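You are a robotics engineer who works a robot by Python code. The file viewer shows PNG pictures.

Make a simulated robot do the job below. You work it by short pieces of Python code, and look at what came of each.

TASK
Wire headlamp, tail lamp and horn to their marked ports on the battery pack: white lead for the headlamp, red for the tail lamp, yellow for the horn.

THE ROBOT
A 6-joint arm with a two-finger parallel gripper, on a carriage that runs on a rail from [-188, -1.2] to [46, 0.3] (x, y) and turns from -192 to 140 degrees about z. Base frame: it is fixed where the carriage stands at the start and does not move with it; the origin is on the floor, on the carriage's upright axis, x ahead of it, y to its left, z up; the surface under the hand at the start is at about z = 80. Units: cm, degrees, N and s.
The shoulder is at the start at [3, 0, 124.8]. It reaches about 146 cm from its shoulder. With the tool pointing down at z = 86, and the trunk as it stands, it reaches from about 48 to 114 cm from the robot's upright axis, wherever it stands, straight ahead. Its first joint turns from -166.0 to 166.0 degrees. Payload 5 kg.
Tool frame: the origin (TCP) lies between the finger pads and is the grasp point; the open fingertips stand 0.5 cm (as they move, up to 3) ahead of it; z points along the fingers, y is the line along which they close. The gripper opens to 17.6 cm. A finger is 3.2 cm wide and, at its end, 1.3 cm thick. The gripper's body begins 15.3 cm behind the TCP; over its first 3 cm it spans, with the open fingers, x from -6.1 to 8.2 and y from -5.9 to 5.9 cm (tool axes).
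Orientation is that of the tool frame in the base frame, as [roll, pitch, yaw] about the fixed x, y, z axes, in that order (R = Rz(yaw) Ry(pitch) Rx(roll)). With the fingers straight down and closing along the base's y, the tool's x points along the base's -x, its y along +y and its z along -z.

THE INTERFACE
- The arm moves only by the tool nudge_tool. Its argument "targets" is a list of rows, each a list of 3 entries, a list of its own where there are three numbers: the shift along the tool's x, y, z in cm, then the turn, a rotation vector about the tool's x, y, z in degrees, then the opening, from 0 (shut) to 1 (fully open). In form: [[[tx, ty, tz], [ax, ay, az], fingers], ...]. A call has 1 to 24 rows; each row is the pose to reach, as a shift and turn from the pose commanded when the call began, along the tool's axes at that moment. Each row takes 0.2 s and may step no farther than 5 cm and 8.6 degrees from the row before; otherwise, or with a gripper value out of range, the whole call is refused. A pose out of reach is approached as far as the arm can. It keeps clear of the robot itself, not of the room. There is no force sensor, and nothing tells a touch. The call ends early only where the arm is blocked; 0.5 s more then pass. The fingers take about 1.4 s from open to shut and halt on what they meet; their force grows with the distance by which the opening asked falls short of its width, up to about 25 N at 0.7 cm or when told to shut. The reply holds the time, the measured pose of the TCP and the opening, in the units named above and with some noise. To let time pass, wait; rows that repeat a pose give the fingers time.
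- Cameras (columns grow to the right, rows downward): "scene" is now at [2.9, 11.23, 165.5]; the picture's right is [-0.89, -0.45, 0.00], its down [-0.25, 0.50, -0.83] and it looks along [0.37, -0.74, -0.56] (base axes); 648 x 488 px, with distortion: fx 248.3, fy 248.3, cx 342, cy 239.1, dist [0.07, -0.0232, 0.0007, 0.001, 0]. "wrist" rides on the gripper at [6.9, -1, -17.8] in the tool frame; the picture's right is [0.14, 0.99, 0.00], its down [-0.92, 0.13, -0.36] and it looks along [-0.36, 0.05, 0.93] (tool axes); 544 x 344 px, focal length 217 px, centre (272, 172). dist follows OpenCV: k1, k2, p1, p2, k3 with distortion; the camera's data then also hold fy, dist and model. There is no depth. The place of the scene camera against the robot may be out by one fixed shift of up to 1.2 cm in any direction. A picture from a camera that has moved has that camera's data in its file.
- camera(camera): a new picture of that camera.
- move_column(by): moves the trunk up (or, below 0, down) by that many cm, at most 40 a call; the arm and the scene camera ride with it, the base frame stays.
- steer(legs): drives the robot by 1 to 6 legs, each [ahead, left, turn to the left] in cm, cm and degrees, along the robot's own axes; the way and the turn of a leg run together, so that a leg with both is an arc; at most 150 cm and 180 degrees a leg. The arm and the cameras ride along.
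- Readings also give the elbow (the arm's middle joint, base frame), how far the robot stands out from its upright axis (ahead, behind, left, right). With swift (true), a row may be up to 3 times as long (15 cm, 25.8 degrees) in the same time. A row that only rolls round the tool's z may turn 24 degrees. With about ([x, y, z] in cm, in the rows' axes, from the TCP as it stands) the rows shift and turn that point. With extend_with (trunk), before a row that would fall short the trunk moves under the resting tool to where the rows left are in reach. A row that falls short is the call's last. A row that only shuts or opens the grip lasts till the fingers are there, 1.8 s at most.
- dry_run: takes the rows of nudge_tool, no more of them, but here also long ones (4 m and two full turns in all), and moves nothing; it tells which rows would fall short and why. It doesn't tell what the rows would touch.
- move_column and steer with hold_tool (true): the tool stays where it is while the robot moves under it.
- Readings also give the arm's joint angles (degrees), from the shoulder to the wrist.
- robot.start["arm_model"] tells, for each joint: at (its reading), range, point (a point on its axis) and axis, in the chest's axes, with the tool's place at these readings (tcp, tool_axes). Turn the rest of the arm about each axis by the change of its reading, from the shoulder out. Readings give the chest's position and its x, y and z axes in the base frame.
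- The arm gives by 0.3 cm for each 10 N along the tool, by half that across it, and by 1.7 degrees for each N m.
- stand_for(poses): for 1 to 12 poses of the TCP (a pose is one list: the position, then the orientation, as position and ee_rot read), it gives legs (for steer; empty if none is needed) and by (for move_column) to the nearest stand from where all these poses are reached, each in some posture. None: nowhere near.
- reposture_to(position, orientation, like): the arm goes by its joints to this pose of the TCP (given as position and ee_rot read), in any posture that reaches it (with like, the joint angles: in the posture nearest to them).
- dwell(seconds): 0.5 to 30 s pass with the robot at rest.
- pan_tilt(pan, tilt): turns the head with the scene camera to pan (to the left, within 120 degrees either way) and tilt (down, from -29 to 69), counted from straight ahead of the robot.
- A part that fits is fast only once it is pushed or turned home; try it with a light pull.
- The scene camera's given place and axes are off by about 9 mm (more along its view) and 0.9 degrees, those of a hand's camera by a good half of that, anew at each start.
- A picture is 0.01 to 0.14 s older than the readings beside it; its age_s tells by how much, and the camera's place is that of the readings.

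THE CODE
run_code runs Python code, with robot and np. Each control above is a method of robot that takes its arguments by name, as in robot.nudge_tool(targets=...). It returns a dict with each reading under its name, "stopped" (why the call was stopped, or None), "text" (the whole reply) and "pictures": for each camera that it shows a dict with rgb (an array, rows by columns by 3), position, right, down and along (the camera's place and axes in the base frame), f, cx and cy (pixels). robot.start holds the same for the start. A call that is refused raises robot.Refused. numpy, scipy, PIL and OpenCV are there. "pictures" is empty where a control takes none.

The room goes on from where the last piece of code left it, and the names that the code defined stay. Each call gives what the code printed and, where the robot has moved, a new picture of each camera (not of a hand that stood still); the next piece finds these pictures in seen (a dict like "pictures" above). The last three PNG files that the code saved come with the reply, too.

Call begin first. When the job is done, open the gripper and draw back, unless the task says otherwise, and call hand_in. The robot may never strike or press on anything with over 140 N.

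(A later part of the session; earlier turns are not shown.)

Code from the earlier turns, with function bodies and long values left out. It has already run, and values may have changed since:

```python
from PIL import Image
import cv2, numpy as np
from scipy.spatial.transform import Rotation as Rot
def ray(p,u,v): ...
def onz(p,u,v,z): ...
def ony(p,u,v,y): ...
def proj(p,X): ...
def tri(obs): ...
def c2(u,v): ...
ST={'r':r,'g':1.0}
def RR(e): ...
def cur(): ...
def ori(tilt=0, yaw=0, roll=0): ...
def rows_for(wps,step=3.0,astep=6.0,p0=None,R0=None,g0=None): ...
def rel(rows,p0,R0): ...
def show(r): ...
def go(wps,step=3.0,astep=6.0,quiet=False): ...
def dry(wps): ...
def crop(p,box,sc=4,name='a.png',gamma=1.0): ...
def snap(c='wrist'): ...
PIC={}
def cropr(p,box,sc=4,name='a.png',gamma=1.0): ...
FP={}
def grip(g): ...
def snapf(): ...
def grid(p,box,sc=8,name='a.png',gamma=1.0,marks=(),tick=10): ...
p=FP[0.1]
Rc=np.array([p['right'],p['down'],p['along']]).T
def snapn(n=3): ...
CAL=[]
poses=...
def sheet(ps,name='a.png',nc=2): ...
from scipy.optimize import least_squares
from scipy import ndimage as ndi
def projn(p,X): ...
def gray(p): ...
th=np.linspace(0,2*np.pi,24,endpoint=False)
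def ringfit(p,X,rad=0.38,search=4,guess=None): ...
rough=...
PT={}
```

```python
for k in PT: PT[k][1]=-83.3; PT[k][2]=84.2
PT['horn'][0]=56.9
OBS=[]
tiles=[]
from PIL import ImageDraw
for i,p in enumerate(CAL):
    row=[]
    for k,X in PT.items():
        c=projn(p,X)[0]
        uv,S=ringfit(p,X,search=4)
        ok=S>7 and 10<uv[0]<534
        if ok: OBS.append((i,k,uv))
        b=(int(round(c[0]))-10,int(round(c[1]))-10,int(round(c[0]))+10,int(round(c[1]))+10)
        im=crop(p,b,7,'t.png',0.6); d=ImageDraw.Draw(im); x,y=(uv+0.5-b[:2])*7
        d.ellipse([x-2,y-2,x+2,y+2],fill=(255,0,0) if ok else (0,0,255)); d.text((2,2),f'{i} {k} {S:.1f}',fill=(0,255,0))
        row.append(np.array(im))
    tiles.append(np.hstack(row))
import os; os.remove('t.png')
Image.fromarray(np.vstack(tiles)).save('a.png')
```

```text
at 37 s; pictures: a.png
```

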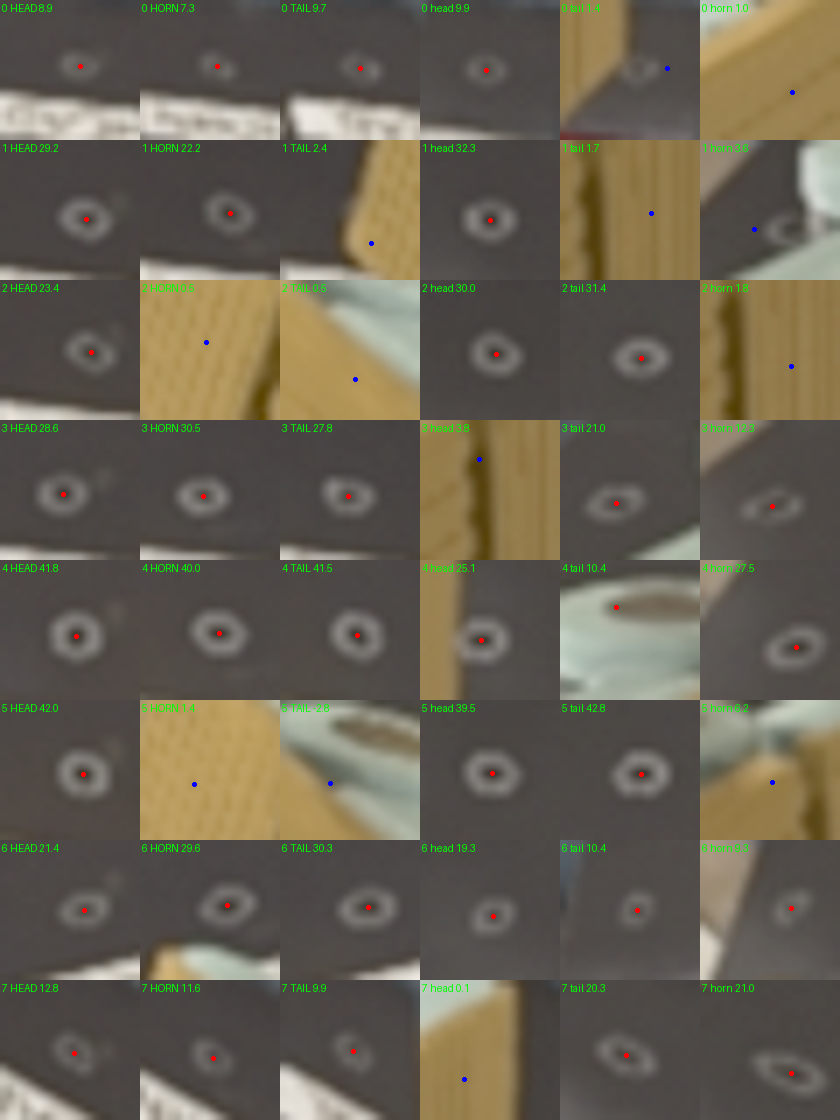

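```python
OBS=[o for o in OBS if (o[0],o[1]) not in [(4,'tail'),(4,'head')]]
PL={'r1':((148,62),'r'),'r2':((190,58),'r'),'w1':((221,139),'w'),'w2':((257,123),'w'),'y2':((293,131),'y'),'y1':((332,139),'y')}
def colmask(p,c):
    I=p['rgbf'] if 'rgbf' in p else p['rgb'].astype(float)
    R_,G_,B_=I[...,0],I[...,1],I[...,2]
    if c=='r': return np.clip(((R_-G_)-50)/40,0,1)
    if c=='y': return np.clip((np.minimum(R_,G_)-B_-50)/40,0,1)
    return np.clip((B_-115)/45,0,1)
def blob(p,X,c):
    M=colmask(p,c); uv=projn(p,X)[0]
    if not(8<uv[0]<536 and 10<uv[1]<334): return None
    B=ndi.binary_opening(M>0.5,np.ones((5,5))); L,n=ndi.label(B)
    if n==0: return None
    cs=np.array(ndi.center_of_mass(B,L,range(1,n+1)))[:,::-1]; j=np.linalg.norm(cs-uv,axis=1).argmin()
    if np.linalg.norm(cs[j]-uv)>7: return None
    D=ndi.binary_dilation(L==j+1,iterations=1)
    if D[0].any(): return None
    return np.array(ndi.center_of_mass(M*D))[::-1]
for k,(uv,c) in PL.items():
    PT[k]=onz(CAL[0],*uv,81)
    for i,p in enumerate(CAL):
        b=blob(p,PT[k],c)
        if b is not None: OBS.append((i,k,b))
def corr(p,c):
    Rc=np.array([p['right'],p['down'],p['along']]).T
    U,_,Vt=np.linalg.svd(Rc); Rc=U@Vt
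    q=dict(p); q['position']=p['position']+Rc@c[:3]; Rn=Rc@Rot.from_rotvec(c[3:6],degrees=True).as_matrix()
    q['right'],q['down'],q['along']=Rn.T
    if len(c)>6: q['cx']=p['cx']-0.5; q['cy']=p['cy']-0.5; q['f']=p['f']*(1+c[6])
    return q
def BA(CAL,OBS,PT,fs=0.0005):
    ks=[k for k in PT if sum(o[1]==k for o in OBS)>=2]
    def res(x,pr=True):
        c=x[:7]; Q=[corr(p,c) for p in CAL]; X=dict(zip(ks,x[7:].reshape(-1,3)))
        e=[(projn(Q[i],X[k])[0]-uv)/(0.25 if k[-1] not in '12' else 0.6) for i,k,uv in OBS if k in X]
        return np.r_[np.ravel(e),c[:3]/0.4,c[3:6]/0.5,c[6]/fs]
    x0=np.r_[np.zeros(7),np.ravel([PT[k] for k in ks])]
    sol=least_squares(res,x0,loss='soft_l1'); x=sol.x
    sd=np.sqrt(np.diag(np.linalg.inv(sol.jac.T@sol.jac)))
    print('cam',x[:7].round(3).tolist(),'sd',sd[:7].round(3).tolist())
    X=dict(zip(ks,x[7:].reshape(-1,3)))
    for k,s_ in zip(ks,sd[7:].reshape(-1,3)): print(k,X[k],s_)
    Q=[corr(p,x[:7]) for p in CAL]
    for i in range(len(CAL)): print(i,' '.join(f"{k}:{(projn(Q[i],X[k])[0]-uv).round(1)}" for j,k,uv in OBS if j==i and k in X))
    return x[:7],X
CC,XX=BA(CAL,OBS,PT)
```

```text
cam [-0.044, -0.178, 0.562, -0.42, -0.16, 0.479, 0.0] sd [0.075, 0.141, 0.083, 0.168, 0.126, 0.09, 0.001]
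HEAD [ 77.35 -83.26  84.42] [0.04 0.06 0.11]
HORN [ 81.91 -83.09  84.63] [0.05 0.12 0.17]
TAIL [ 86.48 -83.16  84.54] [0.06 0.1  0.13]
head [ 70.98 -83.28  84.37] [0.04 0.09 0.12]
tail [ 64.14 -83.13  84.49] [0.06 0.09 0.13]
horn [ 57.81 -83.04  84.57] [0.09 0.1  0.14]
r1 [ 56.69 -67.56  80.89] [0.27 0.1  0.4 ]
r2 [ 63.14 -66.3   80.84] [0.22 0.09 0.45]
w1 [ 67.48 -78.04  81.06] [0.06 0.09 0.16]
w2 [ 73.21 -74.35  80.98] [0.04 0.07 0.17]
y2 [ 79.71 -75.3   80.93] [0.05 0.08 0.16]
y1 [ 86.44 -75.48  80.97] [0.08 0.08 0.16]
0 HEAD:[-0.5  0.3] HORN:[-0.1  0.3] TAIL:[-0.1  0.2] head:[-0.   0.3] r1:[0.  0.2] r2:[0.  0.5] w1:[0.1 0.1] w2:[-0.2  0.3] y2:[-0.2  0.3] y1:[-0.3  0.4]
1 HEAD:[-0.6 -0.4] HORN:[-0.6 -0.4] head:[-0.5 -0.5] w1:[-0.3 -0.5] w2:[-0.7 -0.2] y2:[-0.8 -0.5] y1:[-0.9  0.1]
2 HEAD:[ 0.2 -0.1] head:[0.1 0. ] tail:[0.4 0.1] w1:[0.2 0.1] w2:[0.2 0.2] y2:[0.2 0.2] y1:[ 0.3 -0.2]
3 HEAD:[0.8 0. ] HORN:[ 0.7 -0. ] TAIL:[ 0.5 -0. ] tail:[ 0.4 -0.2] horn:[ 0.3 -0.1] w1:[1.1 0. ] w2:[1.1 0.1] y2:[1.  0.2] y1:[0.9 0.2]
4 HEAD:[-0.2  0. ] HORN:[-0.1  0.5] TAIL:[0.  0.1] horn:[-1.8  0.4] w1:[-0.4  0.2] w2:[-0.3 -0.5] y2:[-0.1  0.1] y1:[ 0.  -0.3]
5 HEAD:[0.1 0.2] head:[0.  0.1] tail:[-0.2  0.5] w1:[-0.1  0.3] w2:[0.3 0.5] y2:[ 0.6 -0.1] y1:[0.3 0.1]
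6 HEAD:[ 0.1 -0.1] HORN:[-0.  -0.1] TAIL:[-0.3 -0.1] head:[ 0.2 -0.2] tail:[-0.1 -0.1] horn:[ 0.4 -0.3] r1:[-0.1 -0.1] r2:[-0.2 -0.3] w1:[ 0.3 -0.2] w2:[ 0.1 -0.1] y2:[-0.1  0.1] y1:[-0.3  0. ]
7 HEAD:[-0.  0.] HORN:[ 0.2 -0. ] TAIL:[ 0.1 -0.1] tail:[-0.2 -0.1] horn:[-0.1 -0. ] w1:[-0.1 -0.3] w2:[-0.1 -0.4] y2:[-0.2 -0.3] y1:[-0.  -0.2]
at 37 s; pictures: none, as the robot has not moved
```

```python
Q=[corr(p,CC) for p in CAL]
grid(Q[7],(0,40,200,220),5,'a.png',0.7)
grid(Q[3],(0,110,200,250),5,'b.png',0.7)
grid(Q[5],(150,130,330,250),6,'c.png',0.7)
rs=[robot.camera(camera='wrist') for i in range(6)]
print(rs[0].keys())
for r_ in rs: print(r_['pictures']['wrist']['position'],np.array(r_['pictures']['wrist']['along']).round(4).tolist())
for i in range(4): show(robot.dwell(seconds=0.5))
```

```text
dict_keys(['stopped', 'text', 'taken', 'pictures'])
[ 71.63 -64.64 109.55] [0.3379, -0.4841, -0.8071]
[ 71.63 -64.64 109.55] [0.3379, -0.4841, -0.8071]
[ 71.63 -64.64 109.55] [0.3379, -0.4841, -0.8071]
[ 71.63 -64.64 109.55] [0.3379, -0.4841, -0.8071]
[ 71.63 -64.64 109.55] [0.3379, -0.4841, -0.8071]
[ 71.63 -64.64 109.55] [0.3379, -0.4841, -0.8071]
t 37.4 pos [78.13, -74.05, 94.1] rot [-179.9, 14.9, 120.0] gap 14.07 j [64.4, 33.3, 0.0, 105.5, 2.9, 26.3, -7.3] stopped None
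t 37.9 pos [78.12, -74.05, 94.09] rot [-179.9, 14.9, 120.0] gap 14.07 j [64.4, 33.3, 0.0, 105.5, 2.9, 26.3, -7.2] stopped None
t 38.4 pos [78.12, -74.05, 94.09] rot [-179.9, 14.9, 120.0] gap 14.07 j [64.4, 33.3, 0.0, 105.5, 2.9, 26.3, -7.2] stopped None
t 38.9 pos [78.12, -74.05, 94.1] rot [-179.9, 14.9, 120.0] gap 14.07 j [64.4, 33.3, 0.0, 105.5, 2.9, 26.3, -7.2] stopped None
at 39 s; pictures: scene, wrist, a.png, b.png, c.png
```

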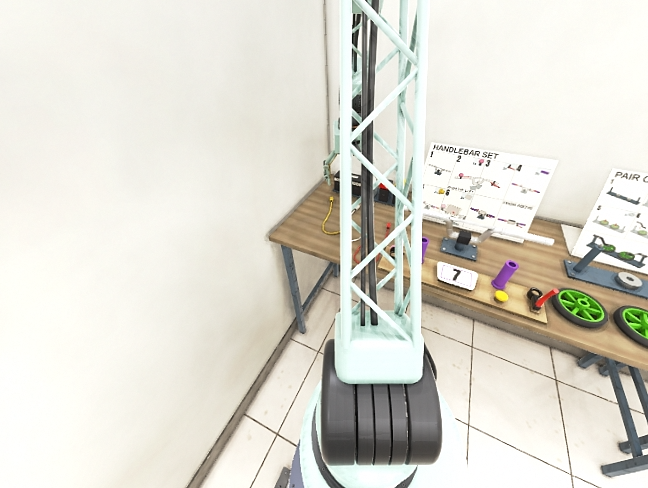

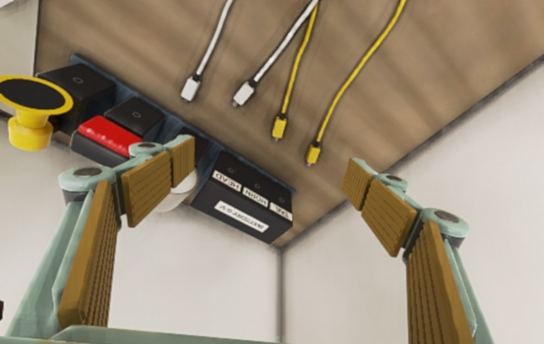

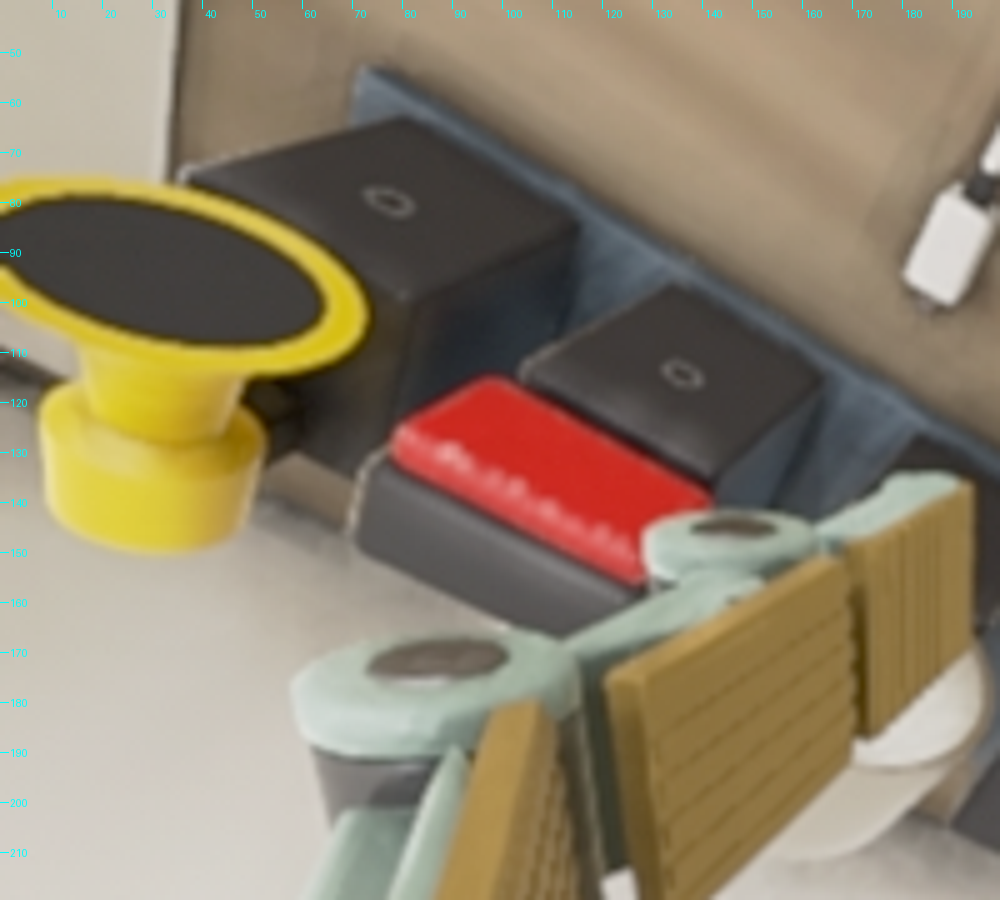

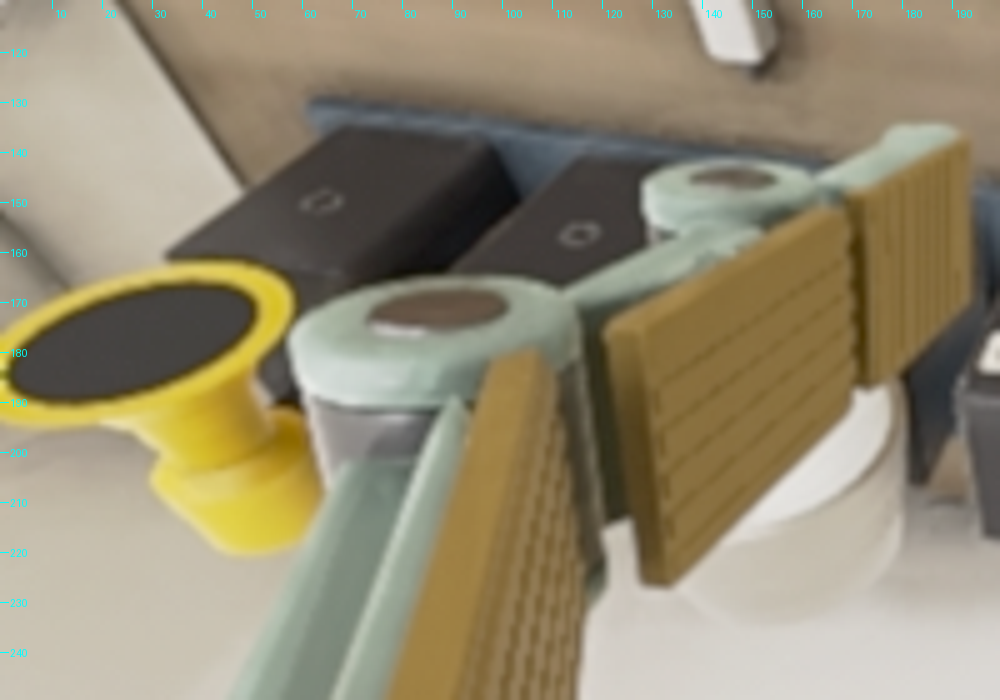

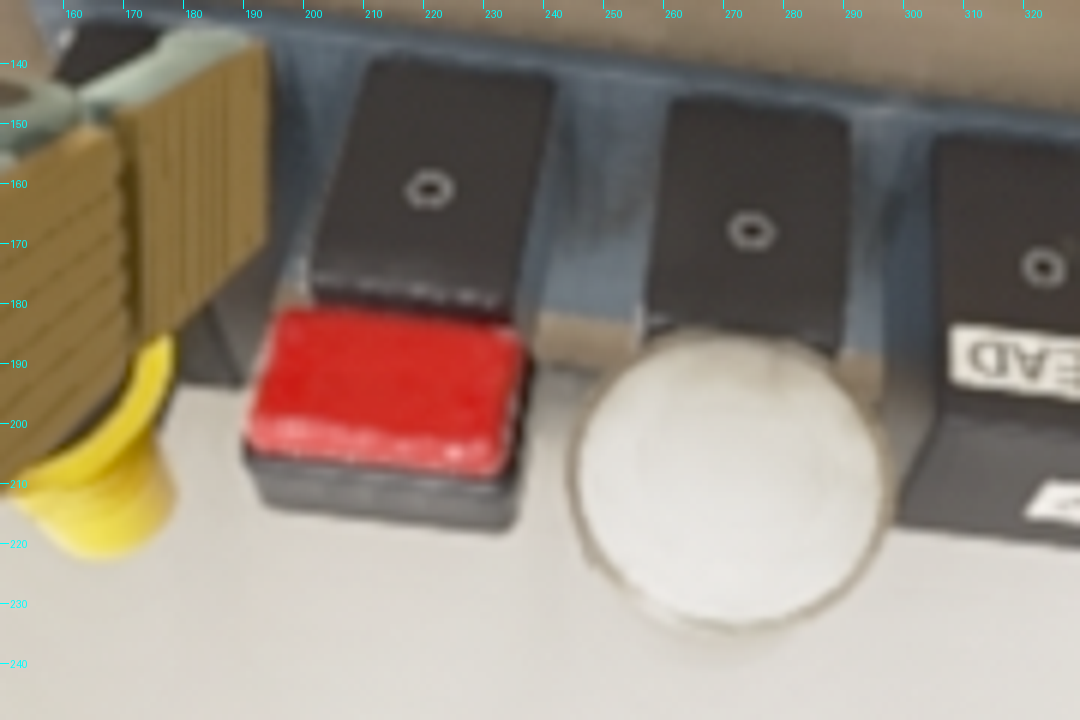

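```python
print('horn',tri([(Q[7],36,94),(Q[3],28,177),(Q[6],199,216),(corr(FP[0.1],CC),151,189)]))
print('tail',tri([(Q[7],98,115),(Q[5],195.5,181)]),tri([(Q[7],77,129),(Q[5],190.5,203)]))
print('head',tri([(Q[5],271,210),(Q[6],282,202),(Q[2],281,213),(Q[1],220,203)]))
r=go([((80,-73,92),ori(10))]); grip(0.3)
r=go([((80,-73.5,87),ori(10))],step=1.5); ST['r']=robot.dwell(seconds=1)
p=snapn(4); PIC['y2a']=p
grid(p,(200,90,380,210),6,'a.png',0.8)
```

```text
horn (array([ 57.92, -83.02,  89.81]), [array([-0.7,  1.3]), array([1.1, 0.9]), array([-0.5, -0.1]), array([-0. , -1.2])])
tail (array([ 61.74, -83.59,  87.4 ]), [array([-0.8, -0.3]), array([ 0.6, -0.1])]) (array([ 61.68, -84.16,  90.03]), [array([0.2, 0.1]), array([-0.1,  0. ])])
head (array([ 70.99, -83.66,  89.93]), [array([ 0.4, -0.5]), array([-0.5,  0.2]), array([-0.2,  0. ]), array([0.3, 0.4])])
t 40.6 pos [80.13, -72.85, 92.33] rot [180.0, 10.2, 90.3] gap 14.07 j [60.3, 36.2, 0.0, 101.2, -8.8, 33.9, 36.0] stopped None
 err [0.13 0.15 0.33] [-0.2 -0.   0.3]
t 41.7 pos [80.15, -72.94, 92.1] rot [179.9, 10.1, 90.2] gap 5.3 j [60.3, 36.3, 0.0, 101.2, -8.7, 33.9, 35.9] stopped None
t 43.0 pos [80.2, -73.57, 87.15] rot [-180.0, 10.0, 90.2] gap 5.3 j [60.5, 39.7, 0.0, 101.8, -9.6, 30.0, 36.9] stopped None
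 err [ 0.2  -0.07  0.15] [0.  0.  0.2]
at 44 s; pictures: scene, wrist, a.png
```

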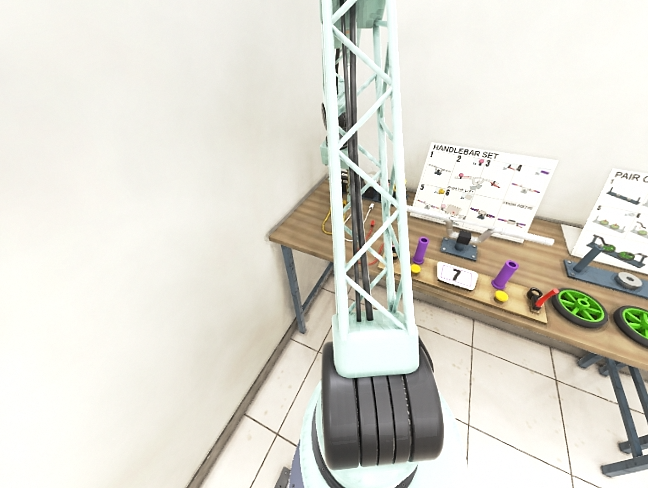

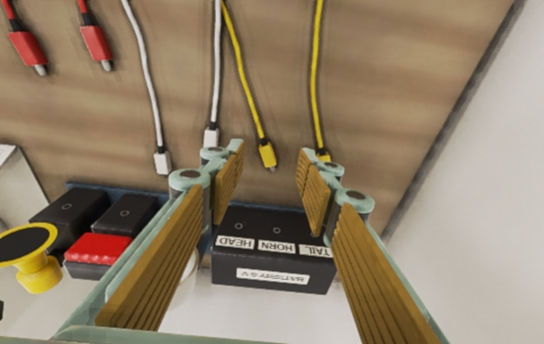

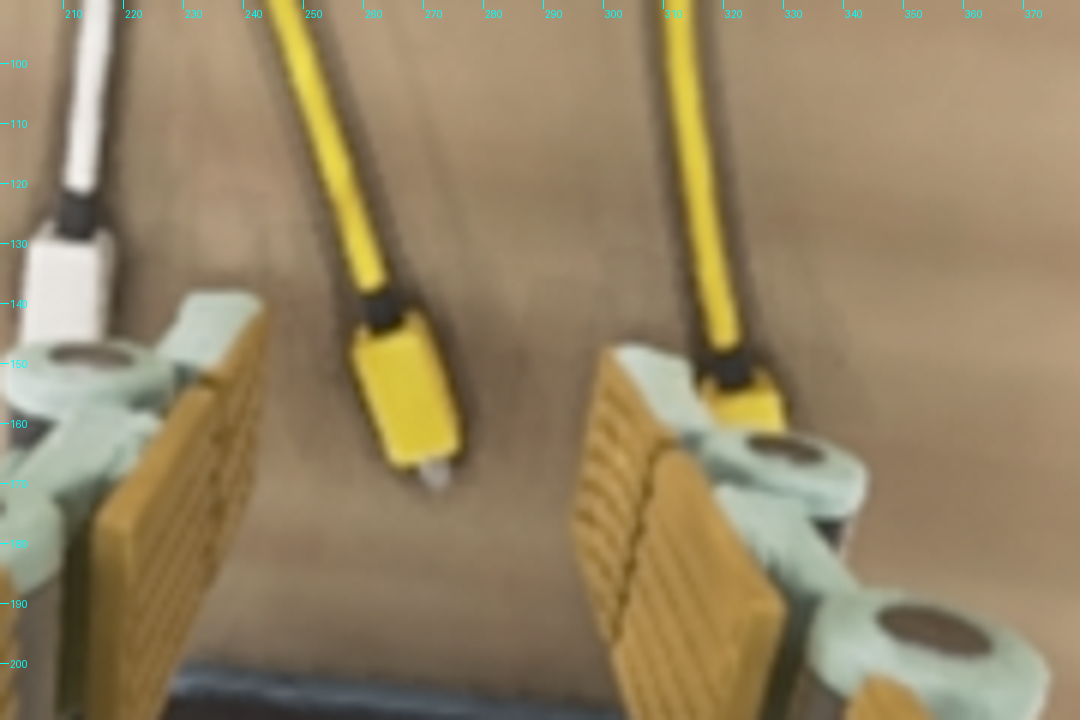

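```python
from scipy.spatial import ConvexHull
def sdpoly(P2,uv):
    h=ConvexHull(P2); E=h.equations
    return (uv@E[:,:2].T+E[:,2]).max(1)
SG=np.array([[a,b,c] for a in(-1,1) for b in(-1,1) for c in(-1,1)],float)
# plug frame: x across, y toward cable (pin along -y), z up
def boxpts(C,R,dim): return C+R.apply(SG*np.array(dim)/2)
def cylpts(C,R,y0,y1,rad): 
    return C+R.apply(np.array([[rad*np.cos(t),y,rad*np.sin(t)] for y in (y0,y1) for t in th[::2]]))
def soft(p,c):
    I=p['rgbf'] if 'rgbf' in p else p['rgb'].astype(float)
    R_,G_,B_=I[...,0],I[...,1],I[...,2]
    if c=='r': return np.clip(((R_-G_)-35)/75,0,1)
    if c=='y': return np.clip((np.minimum(R_,G_)-B_-35)/85,0,1)
    return np.clip((B_-90)/90,0,1)
def window(q,C,R,dim,m=3.5):
    P2=projn(q,boxpts(C,R,dim)); lo=np.floor(P2.min(0)-m).astype(int); hi=np.ceil(P2.max(0)+m).astype(int)
    lo=np.maximum(lo,0); hi=np.minimum(hi,[543,343])
    uv=np.array(np.meshgrid(np.arange(lo[0],hi[0]+1),np.arange(lo[1],hi[1]+1))).reshape(2,-1).T
    k=sdpoly(P2,uv)<m
    k&=sdpoly(projn(q,cylpts(C,R,dim[1]/2,dim[1]/2+3,0.42)),uv)>0.7
    k&=~((sdpoly(projn(q,cylpts(C,R,-dim[1]/2,-dim[1]/2-1.1,0.28)),uv)<1)&(sdpoly(P2,uv)>0))
    return uv[k]
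def Rz(a): return Rot.from_euler('z',a,degrees=True)
Q=[corr(p,CC) for p in CAL+[PIC['y2a']]]
dim=[1.45,2.9,1.1]
def fitall(names,dim,yaws):
    x0=np.r_[dim,np.ravel([[*XX[k],yaws[k]] for k in names])]
    for it in range(2):
        Wn=[]
        for j,k in enumerate(names):
            v=x0[3+4*j:7+4*j]
            for i,q in enumerate(Q):
                if i==8 and k=='y1': continue
                c=projn(q,v[:3])[0]
                if not(15<c[0]<530 and 22<c[1]<330): continue
                uv=window(q,v[:3],Rz(v[3]),x0[:3]); Wn.append((j,i,uv,soft(q,k[0])[uv[:,1],uv[:,0]]))
        def res(x):
            off=x[len(x0):].reshape(-1,2); e=[off.ravel()*1.0]
            for j,i,uv,m in Wn:
                v=x[3+4*j:7+4*j]
                d=sdpoly(projn(Q[i],boxpts(v[:3],Rz(v[3]),x[:3]))+off[i],uv)
                e.append(1/(1+np.exp(d/0.4))-m)
            return np.concatenate(e)
        sol=least_squares(res,np.r_[x0,np.zeros(2*len(Q))],diff_step=None,x_scale='jac'); x0=sol.x[:len(x0)]
    print(x0[:3]); print(x0[3:].reshape(-1,4)); return x0
x=fitall(['y1','y2','r1','r2'],dim,dict(y1=3,y2=10,r1=0,r2=0))
```

```text
[1.27 2.43 0.61]
[[ 86.51 -75.51  80.85  26.09]
 [ 79.75 -75.35  80.8   24.45]
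 [ 56.51 -67.68  80.54  12.1 ]
 [ 63.02 -66.4   80.52  11.13]]
at 44 s; pictures: none, as the robot has not moved
```

```python
r=go([((79,-72,93),ori(10))]); grip(0.8)
dry([((80,-73,91),ori(15,45)),((81,-73,89),ori(42,45))])
dry([((74,-73,91),ori(15,-45)),((70,-73,89),ori(42,-45))])
```

```text
t 45.0 pos [79.1, -71.9, 93.02] rot [179.8, 10.2, 90.2] gap 5.3 j [60.7, 34.8, 0.0, 103.0, -8.6, 33.4, 35.5] stopped None
 err [0.1  0.1  0.02] [-0.2  -0.2   0.24]
t 46.1 pos [79.12, -71.89, 93.04] rot [179.9, 10.2, 90.2] gap 14.08 j [60.7, 34.8, 0.0, 102.9, -8.6, 33.5, 35.5] stopped None
every row is in reach
every row is in reach
at 46 s; pictures: scene, wrist
```

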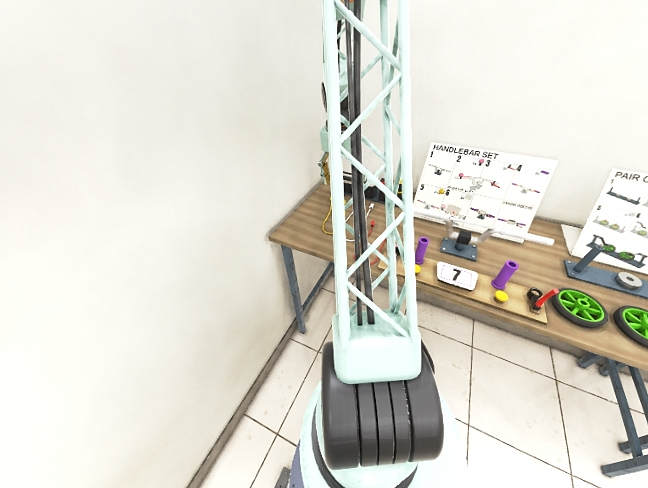

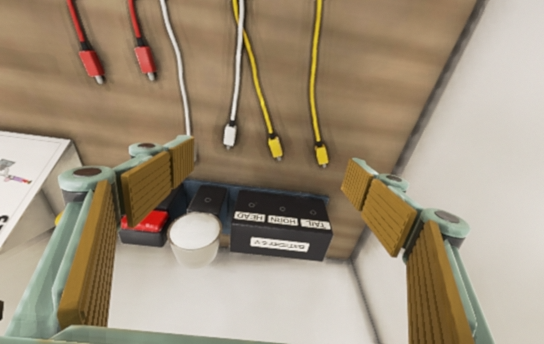

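```python
def look(wps,step=2.5,astep=5,n=3):
    go(wps,step=step,astep=astep); ST['r']=robot.dwell(seconds=1.0); return snapn(n)
NEW=[]
NEW.append(look([((76,-71,91),ori(15,-45)),((73,-71,88),ori(38,-45))]))
NEW.append(look([((76,-71,91),ori(10,-45)),((79,-71,88),ori(0,-60))]))
NEW.append(look([((79,-71,92),ori(0,0)),((79,-76,88),ori(-5,0))]))
NEW.append(look([((79,-71,92),ori(0,0)),((79,-71,90),ori(15,50))]))
sheet(NEW)
grid(NEW[0],(220,40,420,190),5,'b.png',0.8)
grid(NEW[1],(200,80,400,230),5,'c.png',0.8)
```

```text
t 49.8 pos [72.86, -70.92, 88.16] rot [179.5, 37.8, 45.1] gap 14.09 j [51.2, 40.4, 0.0, 110.8, -62.9, 43.0, 136.1] stopped None
 err [-0.14  0.08  0.16] [-0.14 -0.42  0.41]
t 53.2 pos [78.96, -70.95, 88.26] rot [-179.9, 0.0, 30.2] gap 14.09 j [62.3, 40.3, 0.0, 97.8, 0.0, 42.0, 87.1] stopped None
 err [-0.04  0.05  0.26] [0.09 0.05 0.2 ]
t 57.6 pos [79.18, -76.09, 88.2] rot [-179.9, -5.4, 90.1] gap 14.11 j [64.7, 45.4, 0.0, 86.2, 2.7, 53.2, 23.1] stopped None
 err [ 0.18 -0.09  0.2 ] [0.4  0.1  0.11]
t 61.8 pos [79.06, -70.97, 90.16] rot [-179.8, 15.4, 140.4] gap 14.11 j [65.0, 34.8, 0.0, 109.2, 16.6, 22.9, -40.3] stopped None
 err [0.06 0.03 0.16] [-0.4  -0.18  0.35]
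at 63 s; pictures: scene, wrist, a.png, b.png, c.png
```

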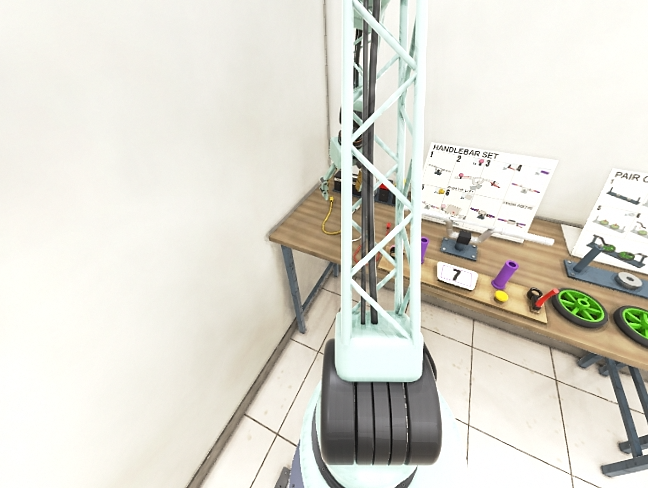

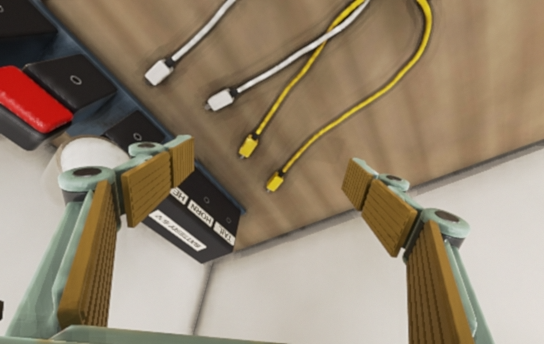

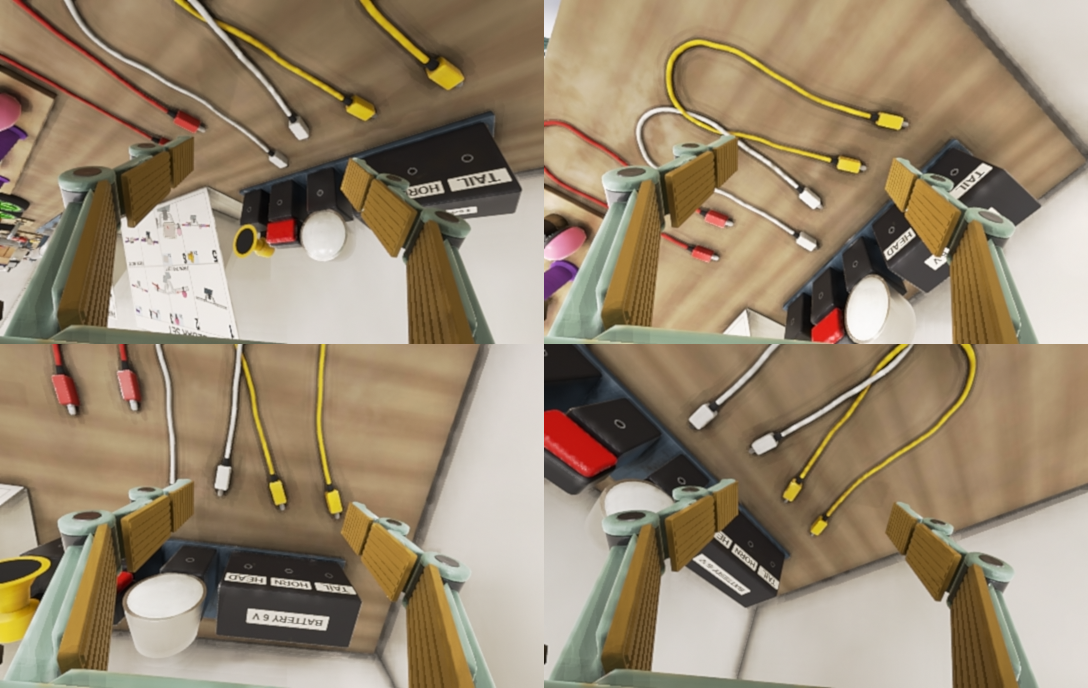

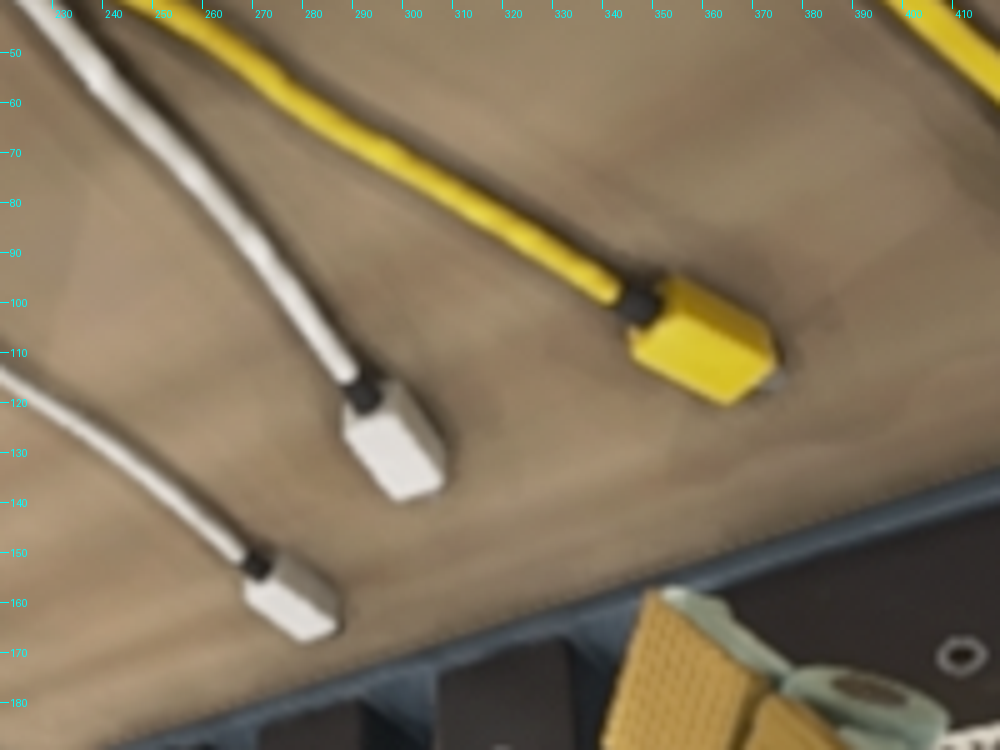

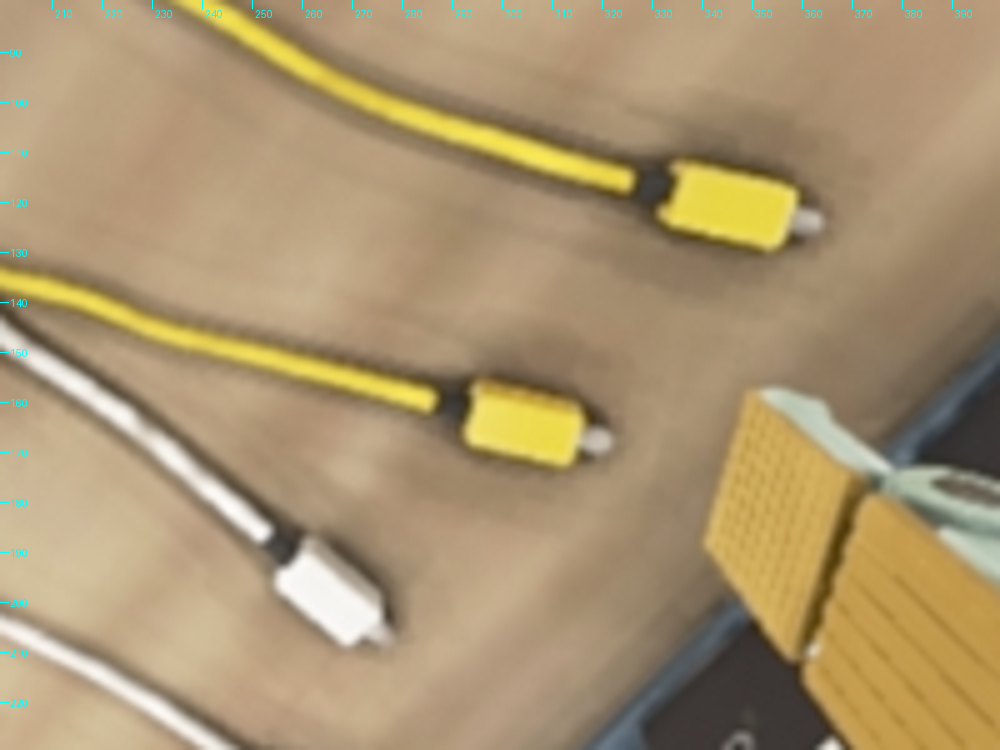

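```python
r=go([((79,-71,92),ori(8,10))])
ALL=CAL+[PIC['y2a']]+NEW
def soft(p,c):
    I=p['rgbf'] if 'rgbf' in p else p['rgb'].astype(float)
    R_,G_,B_=I[...,0],I[...,1],I[...,2]
    if c=='r': return np.clip(((R_-G_)/(R_+1)-0.2)/0.4,0,1)
    if c=='y': return np.clip(((G_-B_)/(G_+1)-0.27)/0.42,0,1)
    return np.clip((B_-90)/90,0,1)
PORTS=['HEAD','HORN','TAIL','head','tail','horn']
OB2=[o for o in OBS if o[1] in PORTS and (o[0],o[1])!=(4,'horn')]
tiles=[]
for i in range(8,13):
    q=corr(ALL[i],CC); row=[]
    for k in PORTS:
        c=projn(q,XX[k])[0]
        uv,S=ringfit(q,XX[k],search=2)
        ok=S>8 and 10<uv[0]<534 and np.linalg.norm(uv-c)<2.2
        if ok: OB2.append((i,k,uv))
        b=(int(round(c[0]))-10,int(round(c[1]))-10,int(round(c[0]))+10,int(round(c[1]))+10)
        im=crop(q,b,7,'a.png',0.6); d=ImageDraw.Draw(im); x_,y_=(uv+0.5-b[:2])*7
        d.ellipse([x_-2,y_-2,x_+2,y_+2],fill=(255,0,0) if ok else (0,0,255)); d.text((2,2),f'{i} {k} {S:.1f}',fill=(0,255,0))
        row.append(np.array(im))
    tiles.append(np.hstack(row))
Image.fromarray(np.vstack(tiles)).save('a.png')
```

```text
t 64.6 pos [79.04, -70.98, 92.13] rot [179.8, 7.9, 100.2] gap 14.11 j [61.4, 35.2, 0.0, 103.3, -4.0, 33.9, 21.2] stopped None
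 err [0.04 0.02 0.13] [ 0.13 -0.18  0.23]
at 65 s; pictures: scene, wrist, a.png
```

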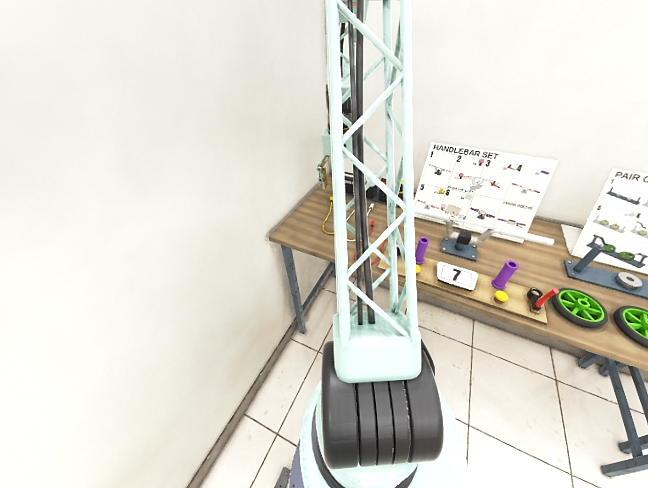

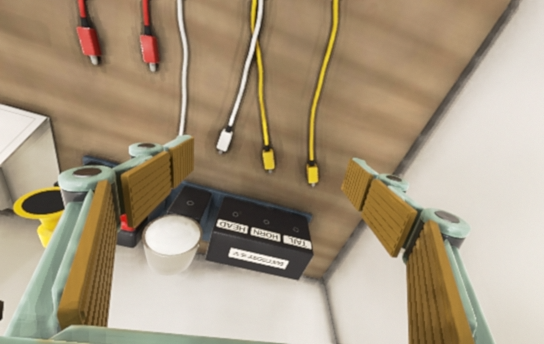

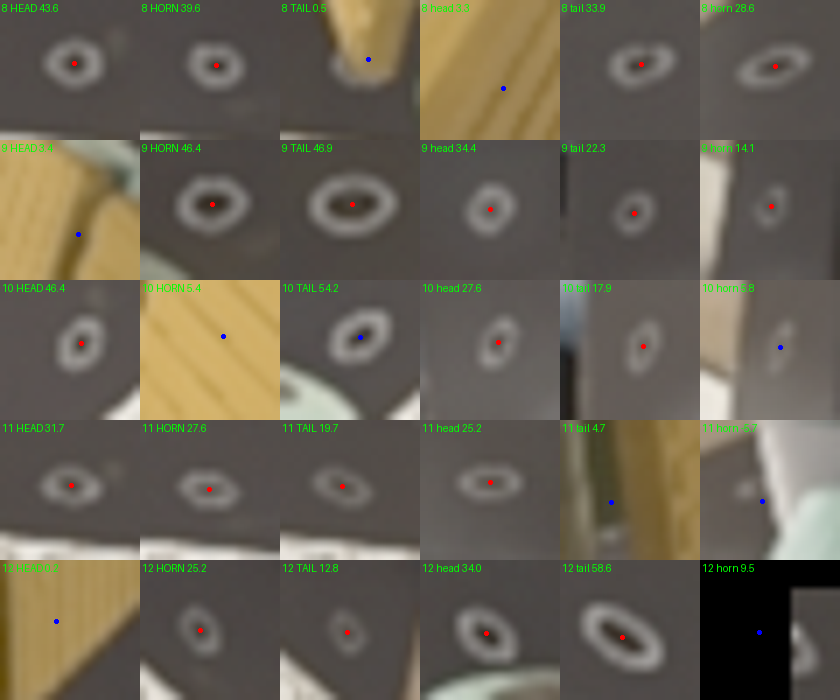

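```python
def pert(q,d):
    # small tool pose error about TCP: d[:3] shift, d[3:] rotvec deg (base axes)
    R=Rot.from_rotvec(d[3:],degrees=True).as_matrix(); o=dict(q)
    o['position']=q['tcp']+R@(q['position']-q['tcp'])+d[:3]
    for k in('right','down','along'): o[k]=R@q[k]
    return o
names=['y1','y2','r2']
yaws=dict(y1=26,y2=24,r2=11)
pl0=np.array([[*XX[k],yaws[k]] for k in names]); dim=np.array([1.3,2.4,1.0])
xc=CC.copy(); xp=np.array([XX[k] for k in PORTS]); xd=np.zeros((len(ALL),6))
for it in range(2):
    Q=[pert(corr(p,xc),d) for p,d in zip(ALL,xd)]; Wn=[]
    for j,k in enumerate(names):
        v=pl0[j]
        for i,q in enumerate(Q):
            if (i,k) in [(8,'y1'),(9,'r2'),(12,'r2')]: continue
            c=projn(q,v[:3])[0]
            if not(15<c[0]<530 and 22<c[1]<330): continue
            uv=window(q,v[:3],Rz(v[3]),dim,2.5); Wn.append((j,i,uv,soft(q,k[0])[uv[:,1],uv[:,0]]))
    def unp(x): return x[:7],x[7:25].reshape(-1,3),x[25:28],x[28:40].reshape(-1,4),x[40:42],x[42:].reshape(-1,6)
    def res(x):
        c,P_,dm,pl,bias,D=unp(x); Q=[pert(corr(p,c),d) for p,d in zip(ALL,D)]
        e=[c[:3]/0.4,c[3:6]/0.5,[c[6]/0.001],(D[:,:3]/0.04).ravel(),(D[:,3:]/0.12).ravel(),bias/1.0]
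        e+= [(projn(Q[i],P_[PORTS.index(k)])[0]-uv)/0.15 for i,k,uv in OB2]
        for j,i,uv,m in Wn:
            d=sdpoly(projn(Q[i],boxpts(pl[j,:3],Rz(pl[j,3]),dm)),uv)-bias[int(j==2)]
            e.append((1/(1+np.exp(d/0.45))-m)/0.4)
        return np.concatenate(e)
    sol=least_squares(res,np.r_[xc,xp.ravel(),dim,pl0.ravel(),0,0,xd.ravel()],x_scale='jac',max_nfev=12)
    xc,xp,dim,pl0,bias,xd=unp(sol.x)
sd=unp(np.sqrt(np.diag(np.linalg.inv(sol.jac.T@sol.jac))))
print('cam',xc.round(3).tolist(),sd[0]);print(xp,sd[1]);print('dim',dim,sd[2],bias);print(pl0,sd[3]);print(xd)
Q=[pert(corr(p,xc),d) for p,d in zip(ALL,xd)]
print(np.std([projn(Q[i],xp[PORTS.index(k)])[0]-uv for i,k,uv in OB2],0))
```

```text
cam [0.147, 0.055, 0.377, -0.324, -0.309, 0.372, 0.001] [0.05 0.06 0.06 0.09 0.1  0.12 0.  ]
[[ 77.49 -83.36  84.54]
 [ 82.08 -83.35  84.55]
 [ 86.69 -83.35  84.56]
 [ 71.07 -83.38  84.53]
 [ 64.18 -83.34  84.55]
 [ 57.68 -83.32  84.55]] [[0.04 0.04 0.07]
 [0.04 0.05 0.07]
 [0.05 0.05 0.07]
 [0.04 0.05 0.07]
 [0.05 0.06 0.07]
 [0.08 0.08 0.09]]
dim [1.26 2.25 0.71] [0.02 0.02 0.02] [1.89 0.64]
[[ 86.63 -75.57  80.79  26.19]
 [ 79.88 -75.4   80.76  25.29]
 [ 63.34 -66.43  80.83  11.05]] [[0.04 0.04 0.07 0.26]
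 [0.03 0.03 0.07 0.28]
 [0.06 0.05 0.09 0.41]]
[[-0.01 -0.02 -0.02 -0.12 -0.06 -0.07]
 [-0.06 -0.01 -0.08  0.02  0.14 -0.15]
 [-0.02  0.    0.01  0.03  0.02  0.02]
 [ 0.11  0.03 -0.02  0.04 -0.11  0.04]
 [-0.   -0.01 -0.01  0.04 -0.    0.  ]
 [-0.02  0.01  0.04 -0.01  0.04 -0.11]
 [ 0.02  0.01 -0.06 -0.   -0.05  0.04]
 [-0.04 -0.03 -0.01 -0.07  0.05  0.01]
 [-0.05 -0.05  0.02 -0.06 -0.04  0.06]
 [-0.   -0.02 -0.    0.03  0.02  0.11]
 [-0.04  0.04  0.01 -0.02  0.03 -0.07]
 [ 0.08  0.    0.14  0.07  0.    0.04]
 [ 0.03  0.04 -0.02  0.04 -0.02  0.03]]
[0.09 0.08]
at 65 s; pictures: none, as the robot has not moved
```

```python
CC=xc.copy(); PORT=dict(zip(PORTS,xp)); 
DIM=np.array([1.35,2.4,0.9]); PINL=0.95; PINR=0.27
EDG=[(a,b) for a in range(8) for b in range(a+1,8) if (SG[a]!=SG[b]).sum()==1]
def overlay(q,C,R,half=22,sc=9,gamma=0.8,extra=(),ctr=None,draw=True):
    c=projn(q,C)[0] if ctr is None else ctr
    b=(int(c[0])-half,int(c[1])-half,int(c[0])+half,int(c[1])+half)
    im=crop(q,b,sc,'a.png',gamma); d=ImageDraw.Draw(im)
    T=lambda P_:[tuple(x) for x in (projn(q,P_)+0.5-b[:2])*sc]
    if draw:
        B=T(boxpts(C,R,DIM))
        for a_,b_ in EDG: d.line([B[a_],B[b_]],fill=(0,0,255))
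        Cy=T(cylpts(C,R,-DIM[1]/2,-DIM[1]/2-PINL,PINR)); d.line(Cy[12:]+Cy[12:13],fill=(255,0,255))
        d.line([Cy[0],Cy[12]],fill=(255,0,255)); d.line([Cy[6],Cy[18]],fill=(255,0,255))
    for X in extra:
        Cy=T(X+0.38*np.stack([np.cos(th),0*th,np.sin(th)],1)); d.line(Cy+Cy[:1],fill=(0,255,0))
    return np.array(im)
t=[overlay(Q[i],pl0[j,:3],Rz(pl0[j,3])) for i,j in [(9,0),(9,1),(10,0),(10,1),(11,2),(8,2),(9,2),(10,2),(8,1)]]
Image.fromarray(np.vstack([np.hstack(t[i:i+3]) for i in (0,3,6)])).save('a.png')
```

```text
at 65 s; pictures: a.png
```

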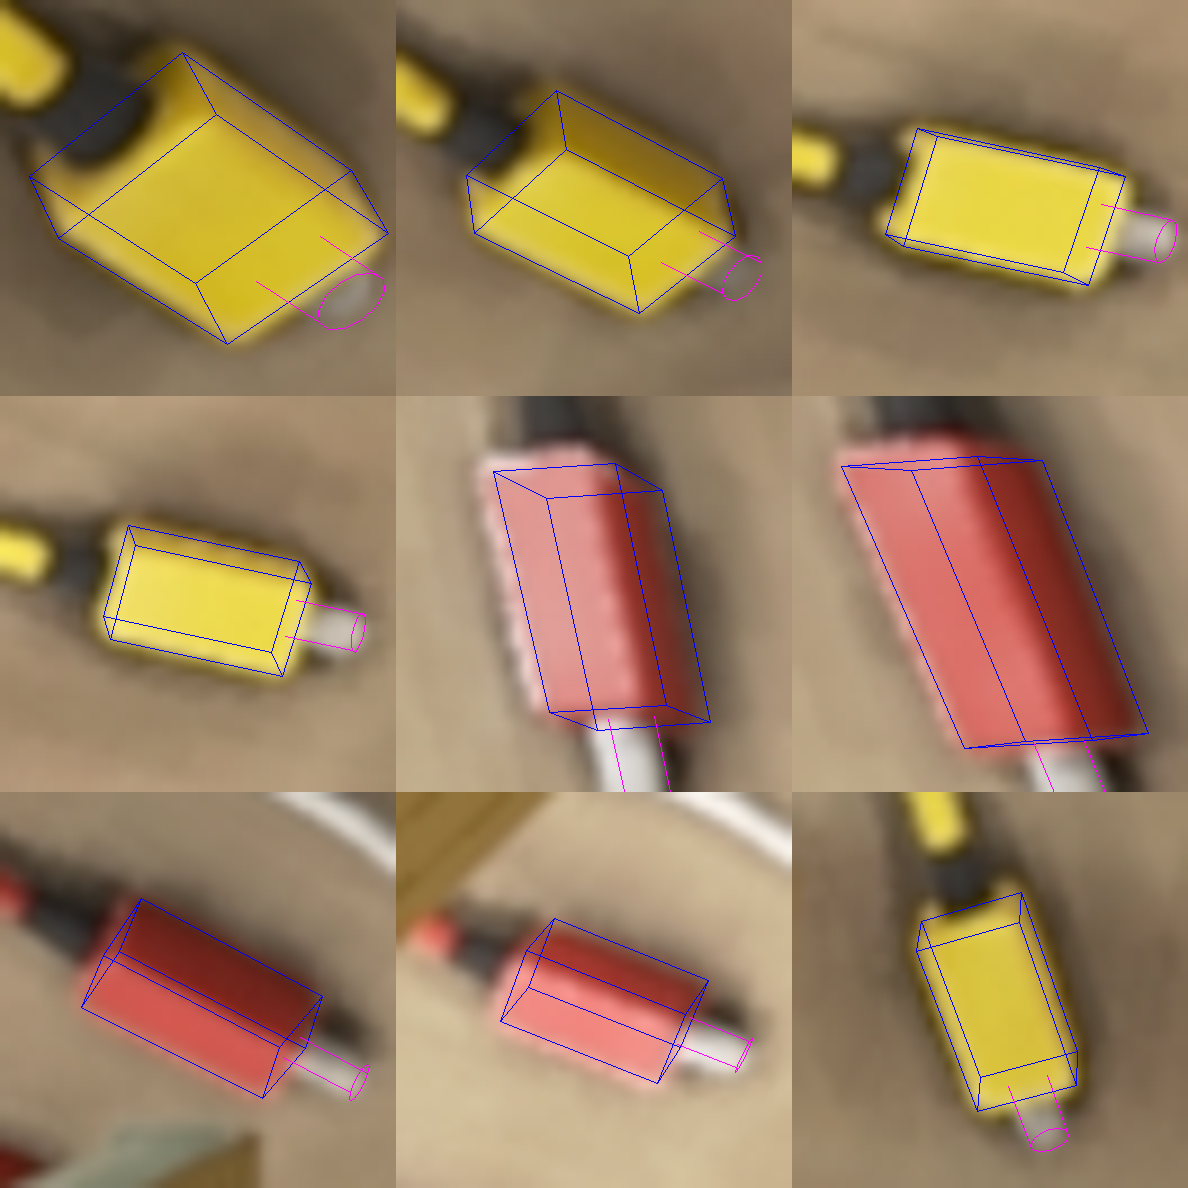

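```python
DIM=np.array([1.35,2.45,0.95]); PINL=0.93
q=corr(FP[0.25],CC)
# camera in tool frame from many views
ct=np.mean([p['R'].inv().apply(corr(p,CC)['position']-p['tcp']) for p in ALL],0)
Rt=Rot.from_matrix([p['R'].inv().as_matrix()@np.array([corr(p,CC)[k] for k in('right','down','along')]).T for p in ALL]).mean().as_matrix()
TC=dict(position=ct,right=Rt[:,0],down=Rt[:,1],along=Rt[:,2],f=q['f'],cx=q['cx'],cy=q['cy']); print(TC)
for uv,y in [((249.2,141.5),-2.195),((246.5,171),-2.195),((295,148),2.195),((290.2,178),2.195)]:
    o,d=ray(TC,*uv); print(o+d*(y-o[1])/d[1], o+d*(3.0-o[2])/d[2], o+d*(2.5-o[2])/d[2])
def settle(t=0.5): ST['r']=robot.dwell(seconds=t); return cur()
def fine(p,R,n=4,tol=0.04,rtol=0.15,axes=(1,1,1),verbose=True):
    p=np.array(p,float)
    for i in range(n+1):
        m,Rm=settle(); e=(p-m)*axes; er=(R*Rm.inv()).as_rotvec(degrees=True)
        if verbose: print('  fine',e,er)
        if i==n or (np.abs(e).max()<tol and np.abs(er).max()<rtol): break
        pc,Rc=ST['cmd']
        go([(pc+0.8*e,Rot.from_rotvec(0.8*er,degrees=True)*Rc)],quiet=True)
    return m,Rm
grip(0.1)
go([((80.5,-64,90),ori(6,10)),((80.5,-64,85),ori(6,10))],step=2)
fine((80.5,-64,85),ori(6,10))
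```

```text
{'position': array([  6.8,  -0.8, -17.5]), 'right': array([0.13, 0.99, 0.  ]), 'down': array([-0.92,  0.12, -0.37]), 'along': array([-0.36,  0.05,  0.93]), 'f': np.float64(217.57979327833323), 'cx': 271.5, 'cy': 171.5}
[ 1.97 -2.19  1.39] [ 1.56 -2.31  3.  ] [ 1.68 -2.28  2.5 ]
[-0.93 -2.19  1.56] [-1.52 -2.3   3.  ] [-1.31 -2.26  2.5 ]
[1.43 2.19 3.25] [1.5  2.16 3.  ] [1.63 2.09 2.5 ]
[-1.65  2.19  2.89] [-1.69  2.21  3.  ] [-1.49  2.14  2.5 ]
t 65.9 pos [79.04, -71.0, 92.08] rot [179.8, 7.9, 100.2] gap 1.76 j [61.4, 35.3, 0.0, 103.3, -4.1, 33.9, 21.2] stopped None
t 67.8 pos [80.58, -63.99, 85.06] rot [179.7, 6.0, 100.1] gap 1.76 j [57.9, 37.2, 0.0, 111.1, -4.5, 26.0, 25.6] stopped None
 err [0.08 0.01 0.06] [ 0.05 -0.29  0.13]
  fine [-0.09  0.01 -0.08] [ 0.05  0.31 -0.13]
  fine [-0.02 -0.07 -0.18] [ 0.05  0.31 -0.13]
  fine [-0.07  0.07  0.08] [-0.23 -0.44 -0.16]
  fine [0.02 0.   0.09] [ 0.23 -0.16 -0.08]
  fine [ 0.17  0.01 -0.01] [0.15 0.33 0.37]
at 72 s; pictures: scene, wrist
```

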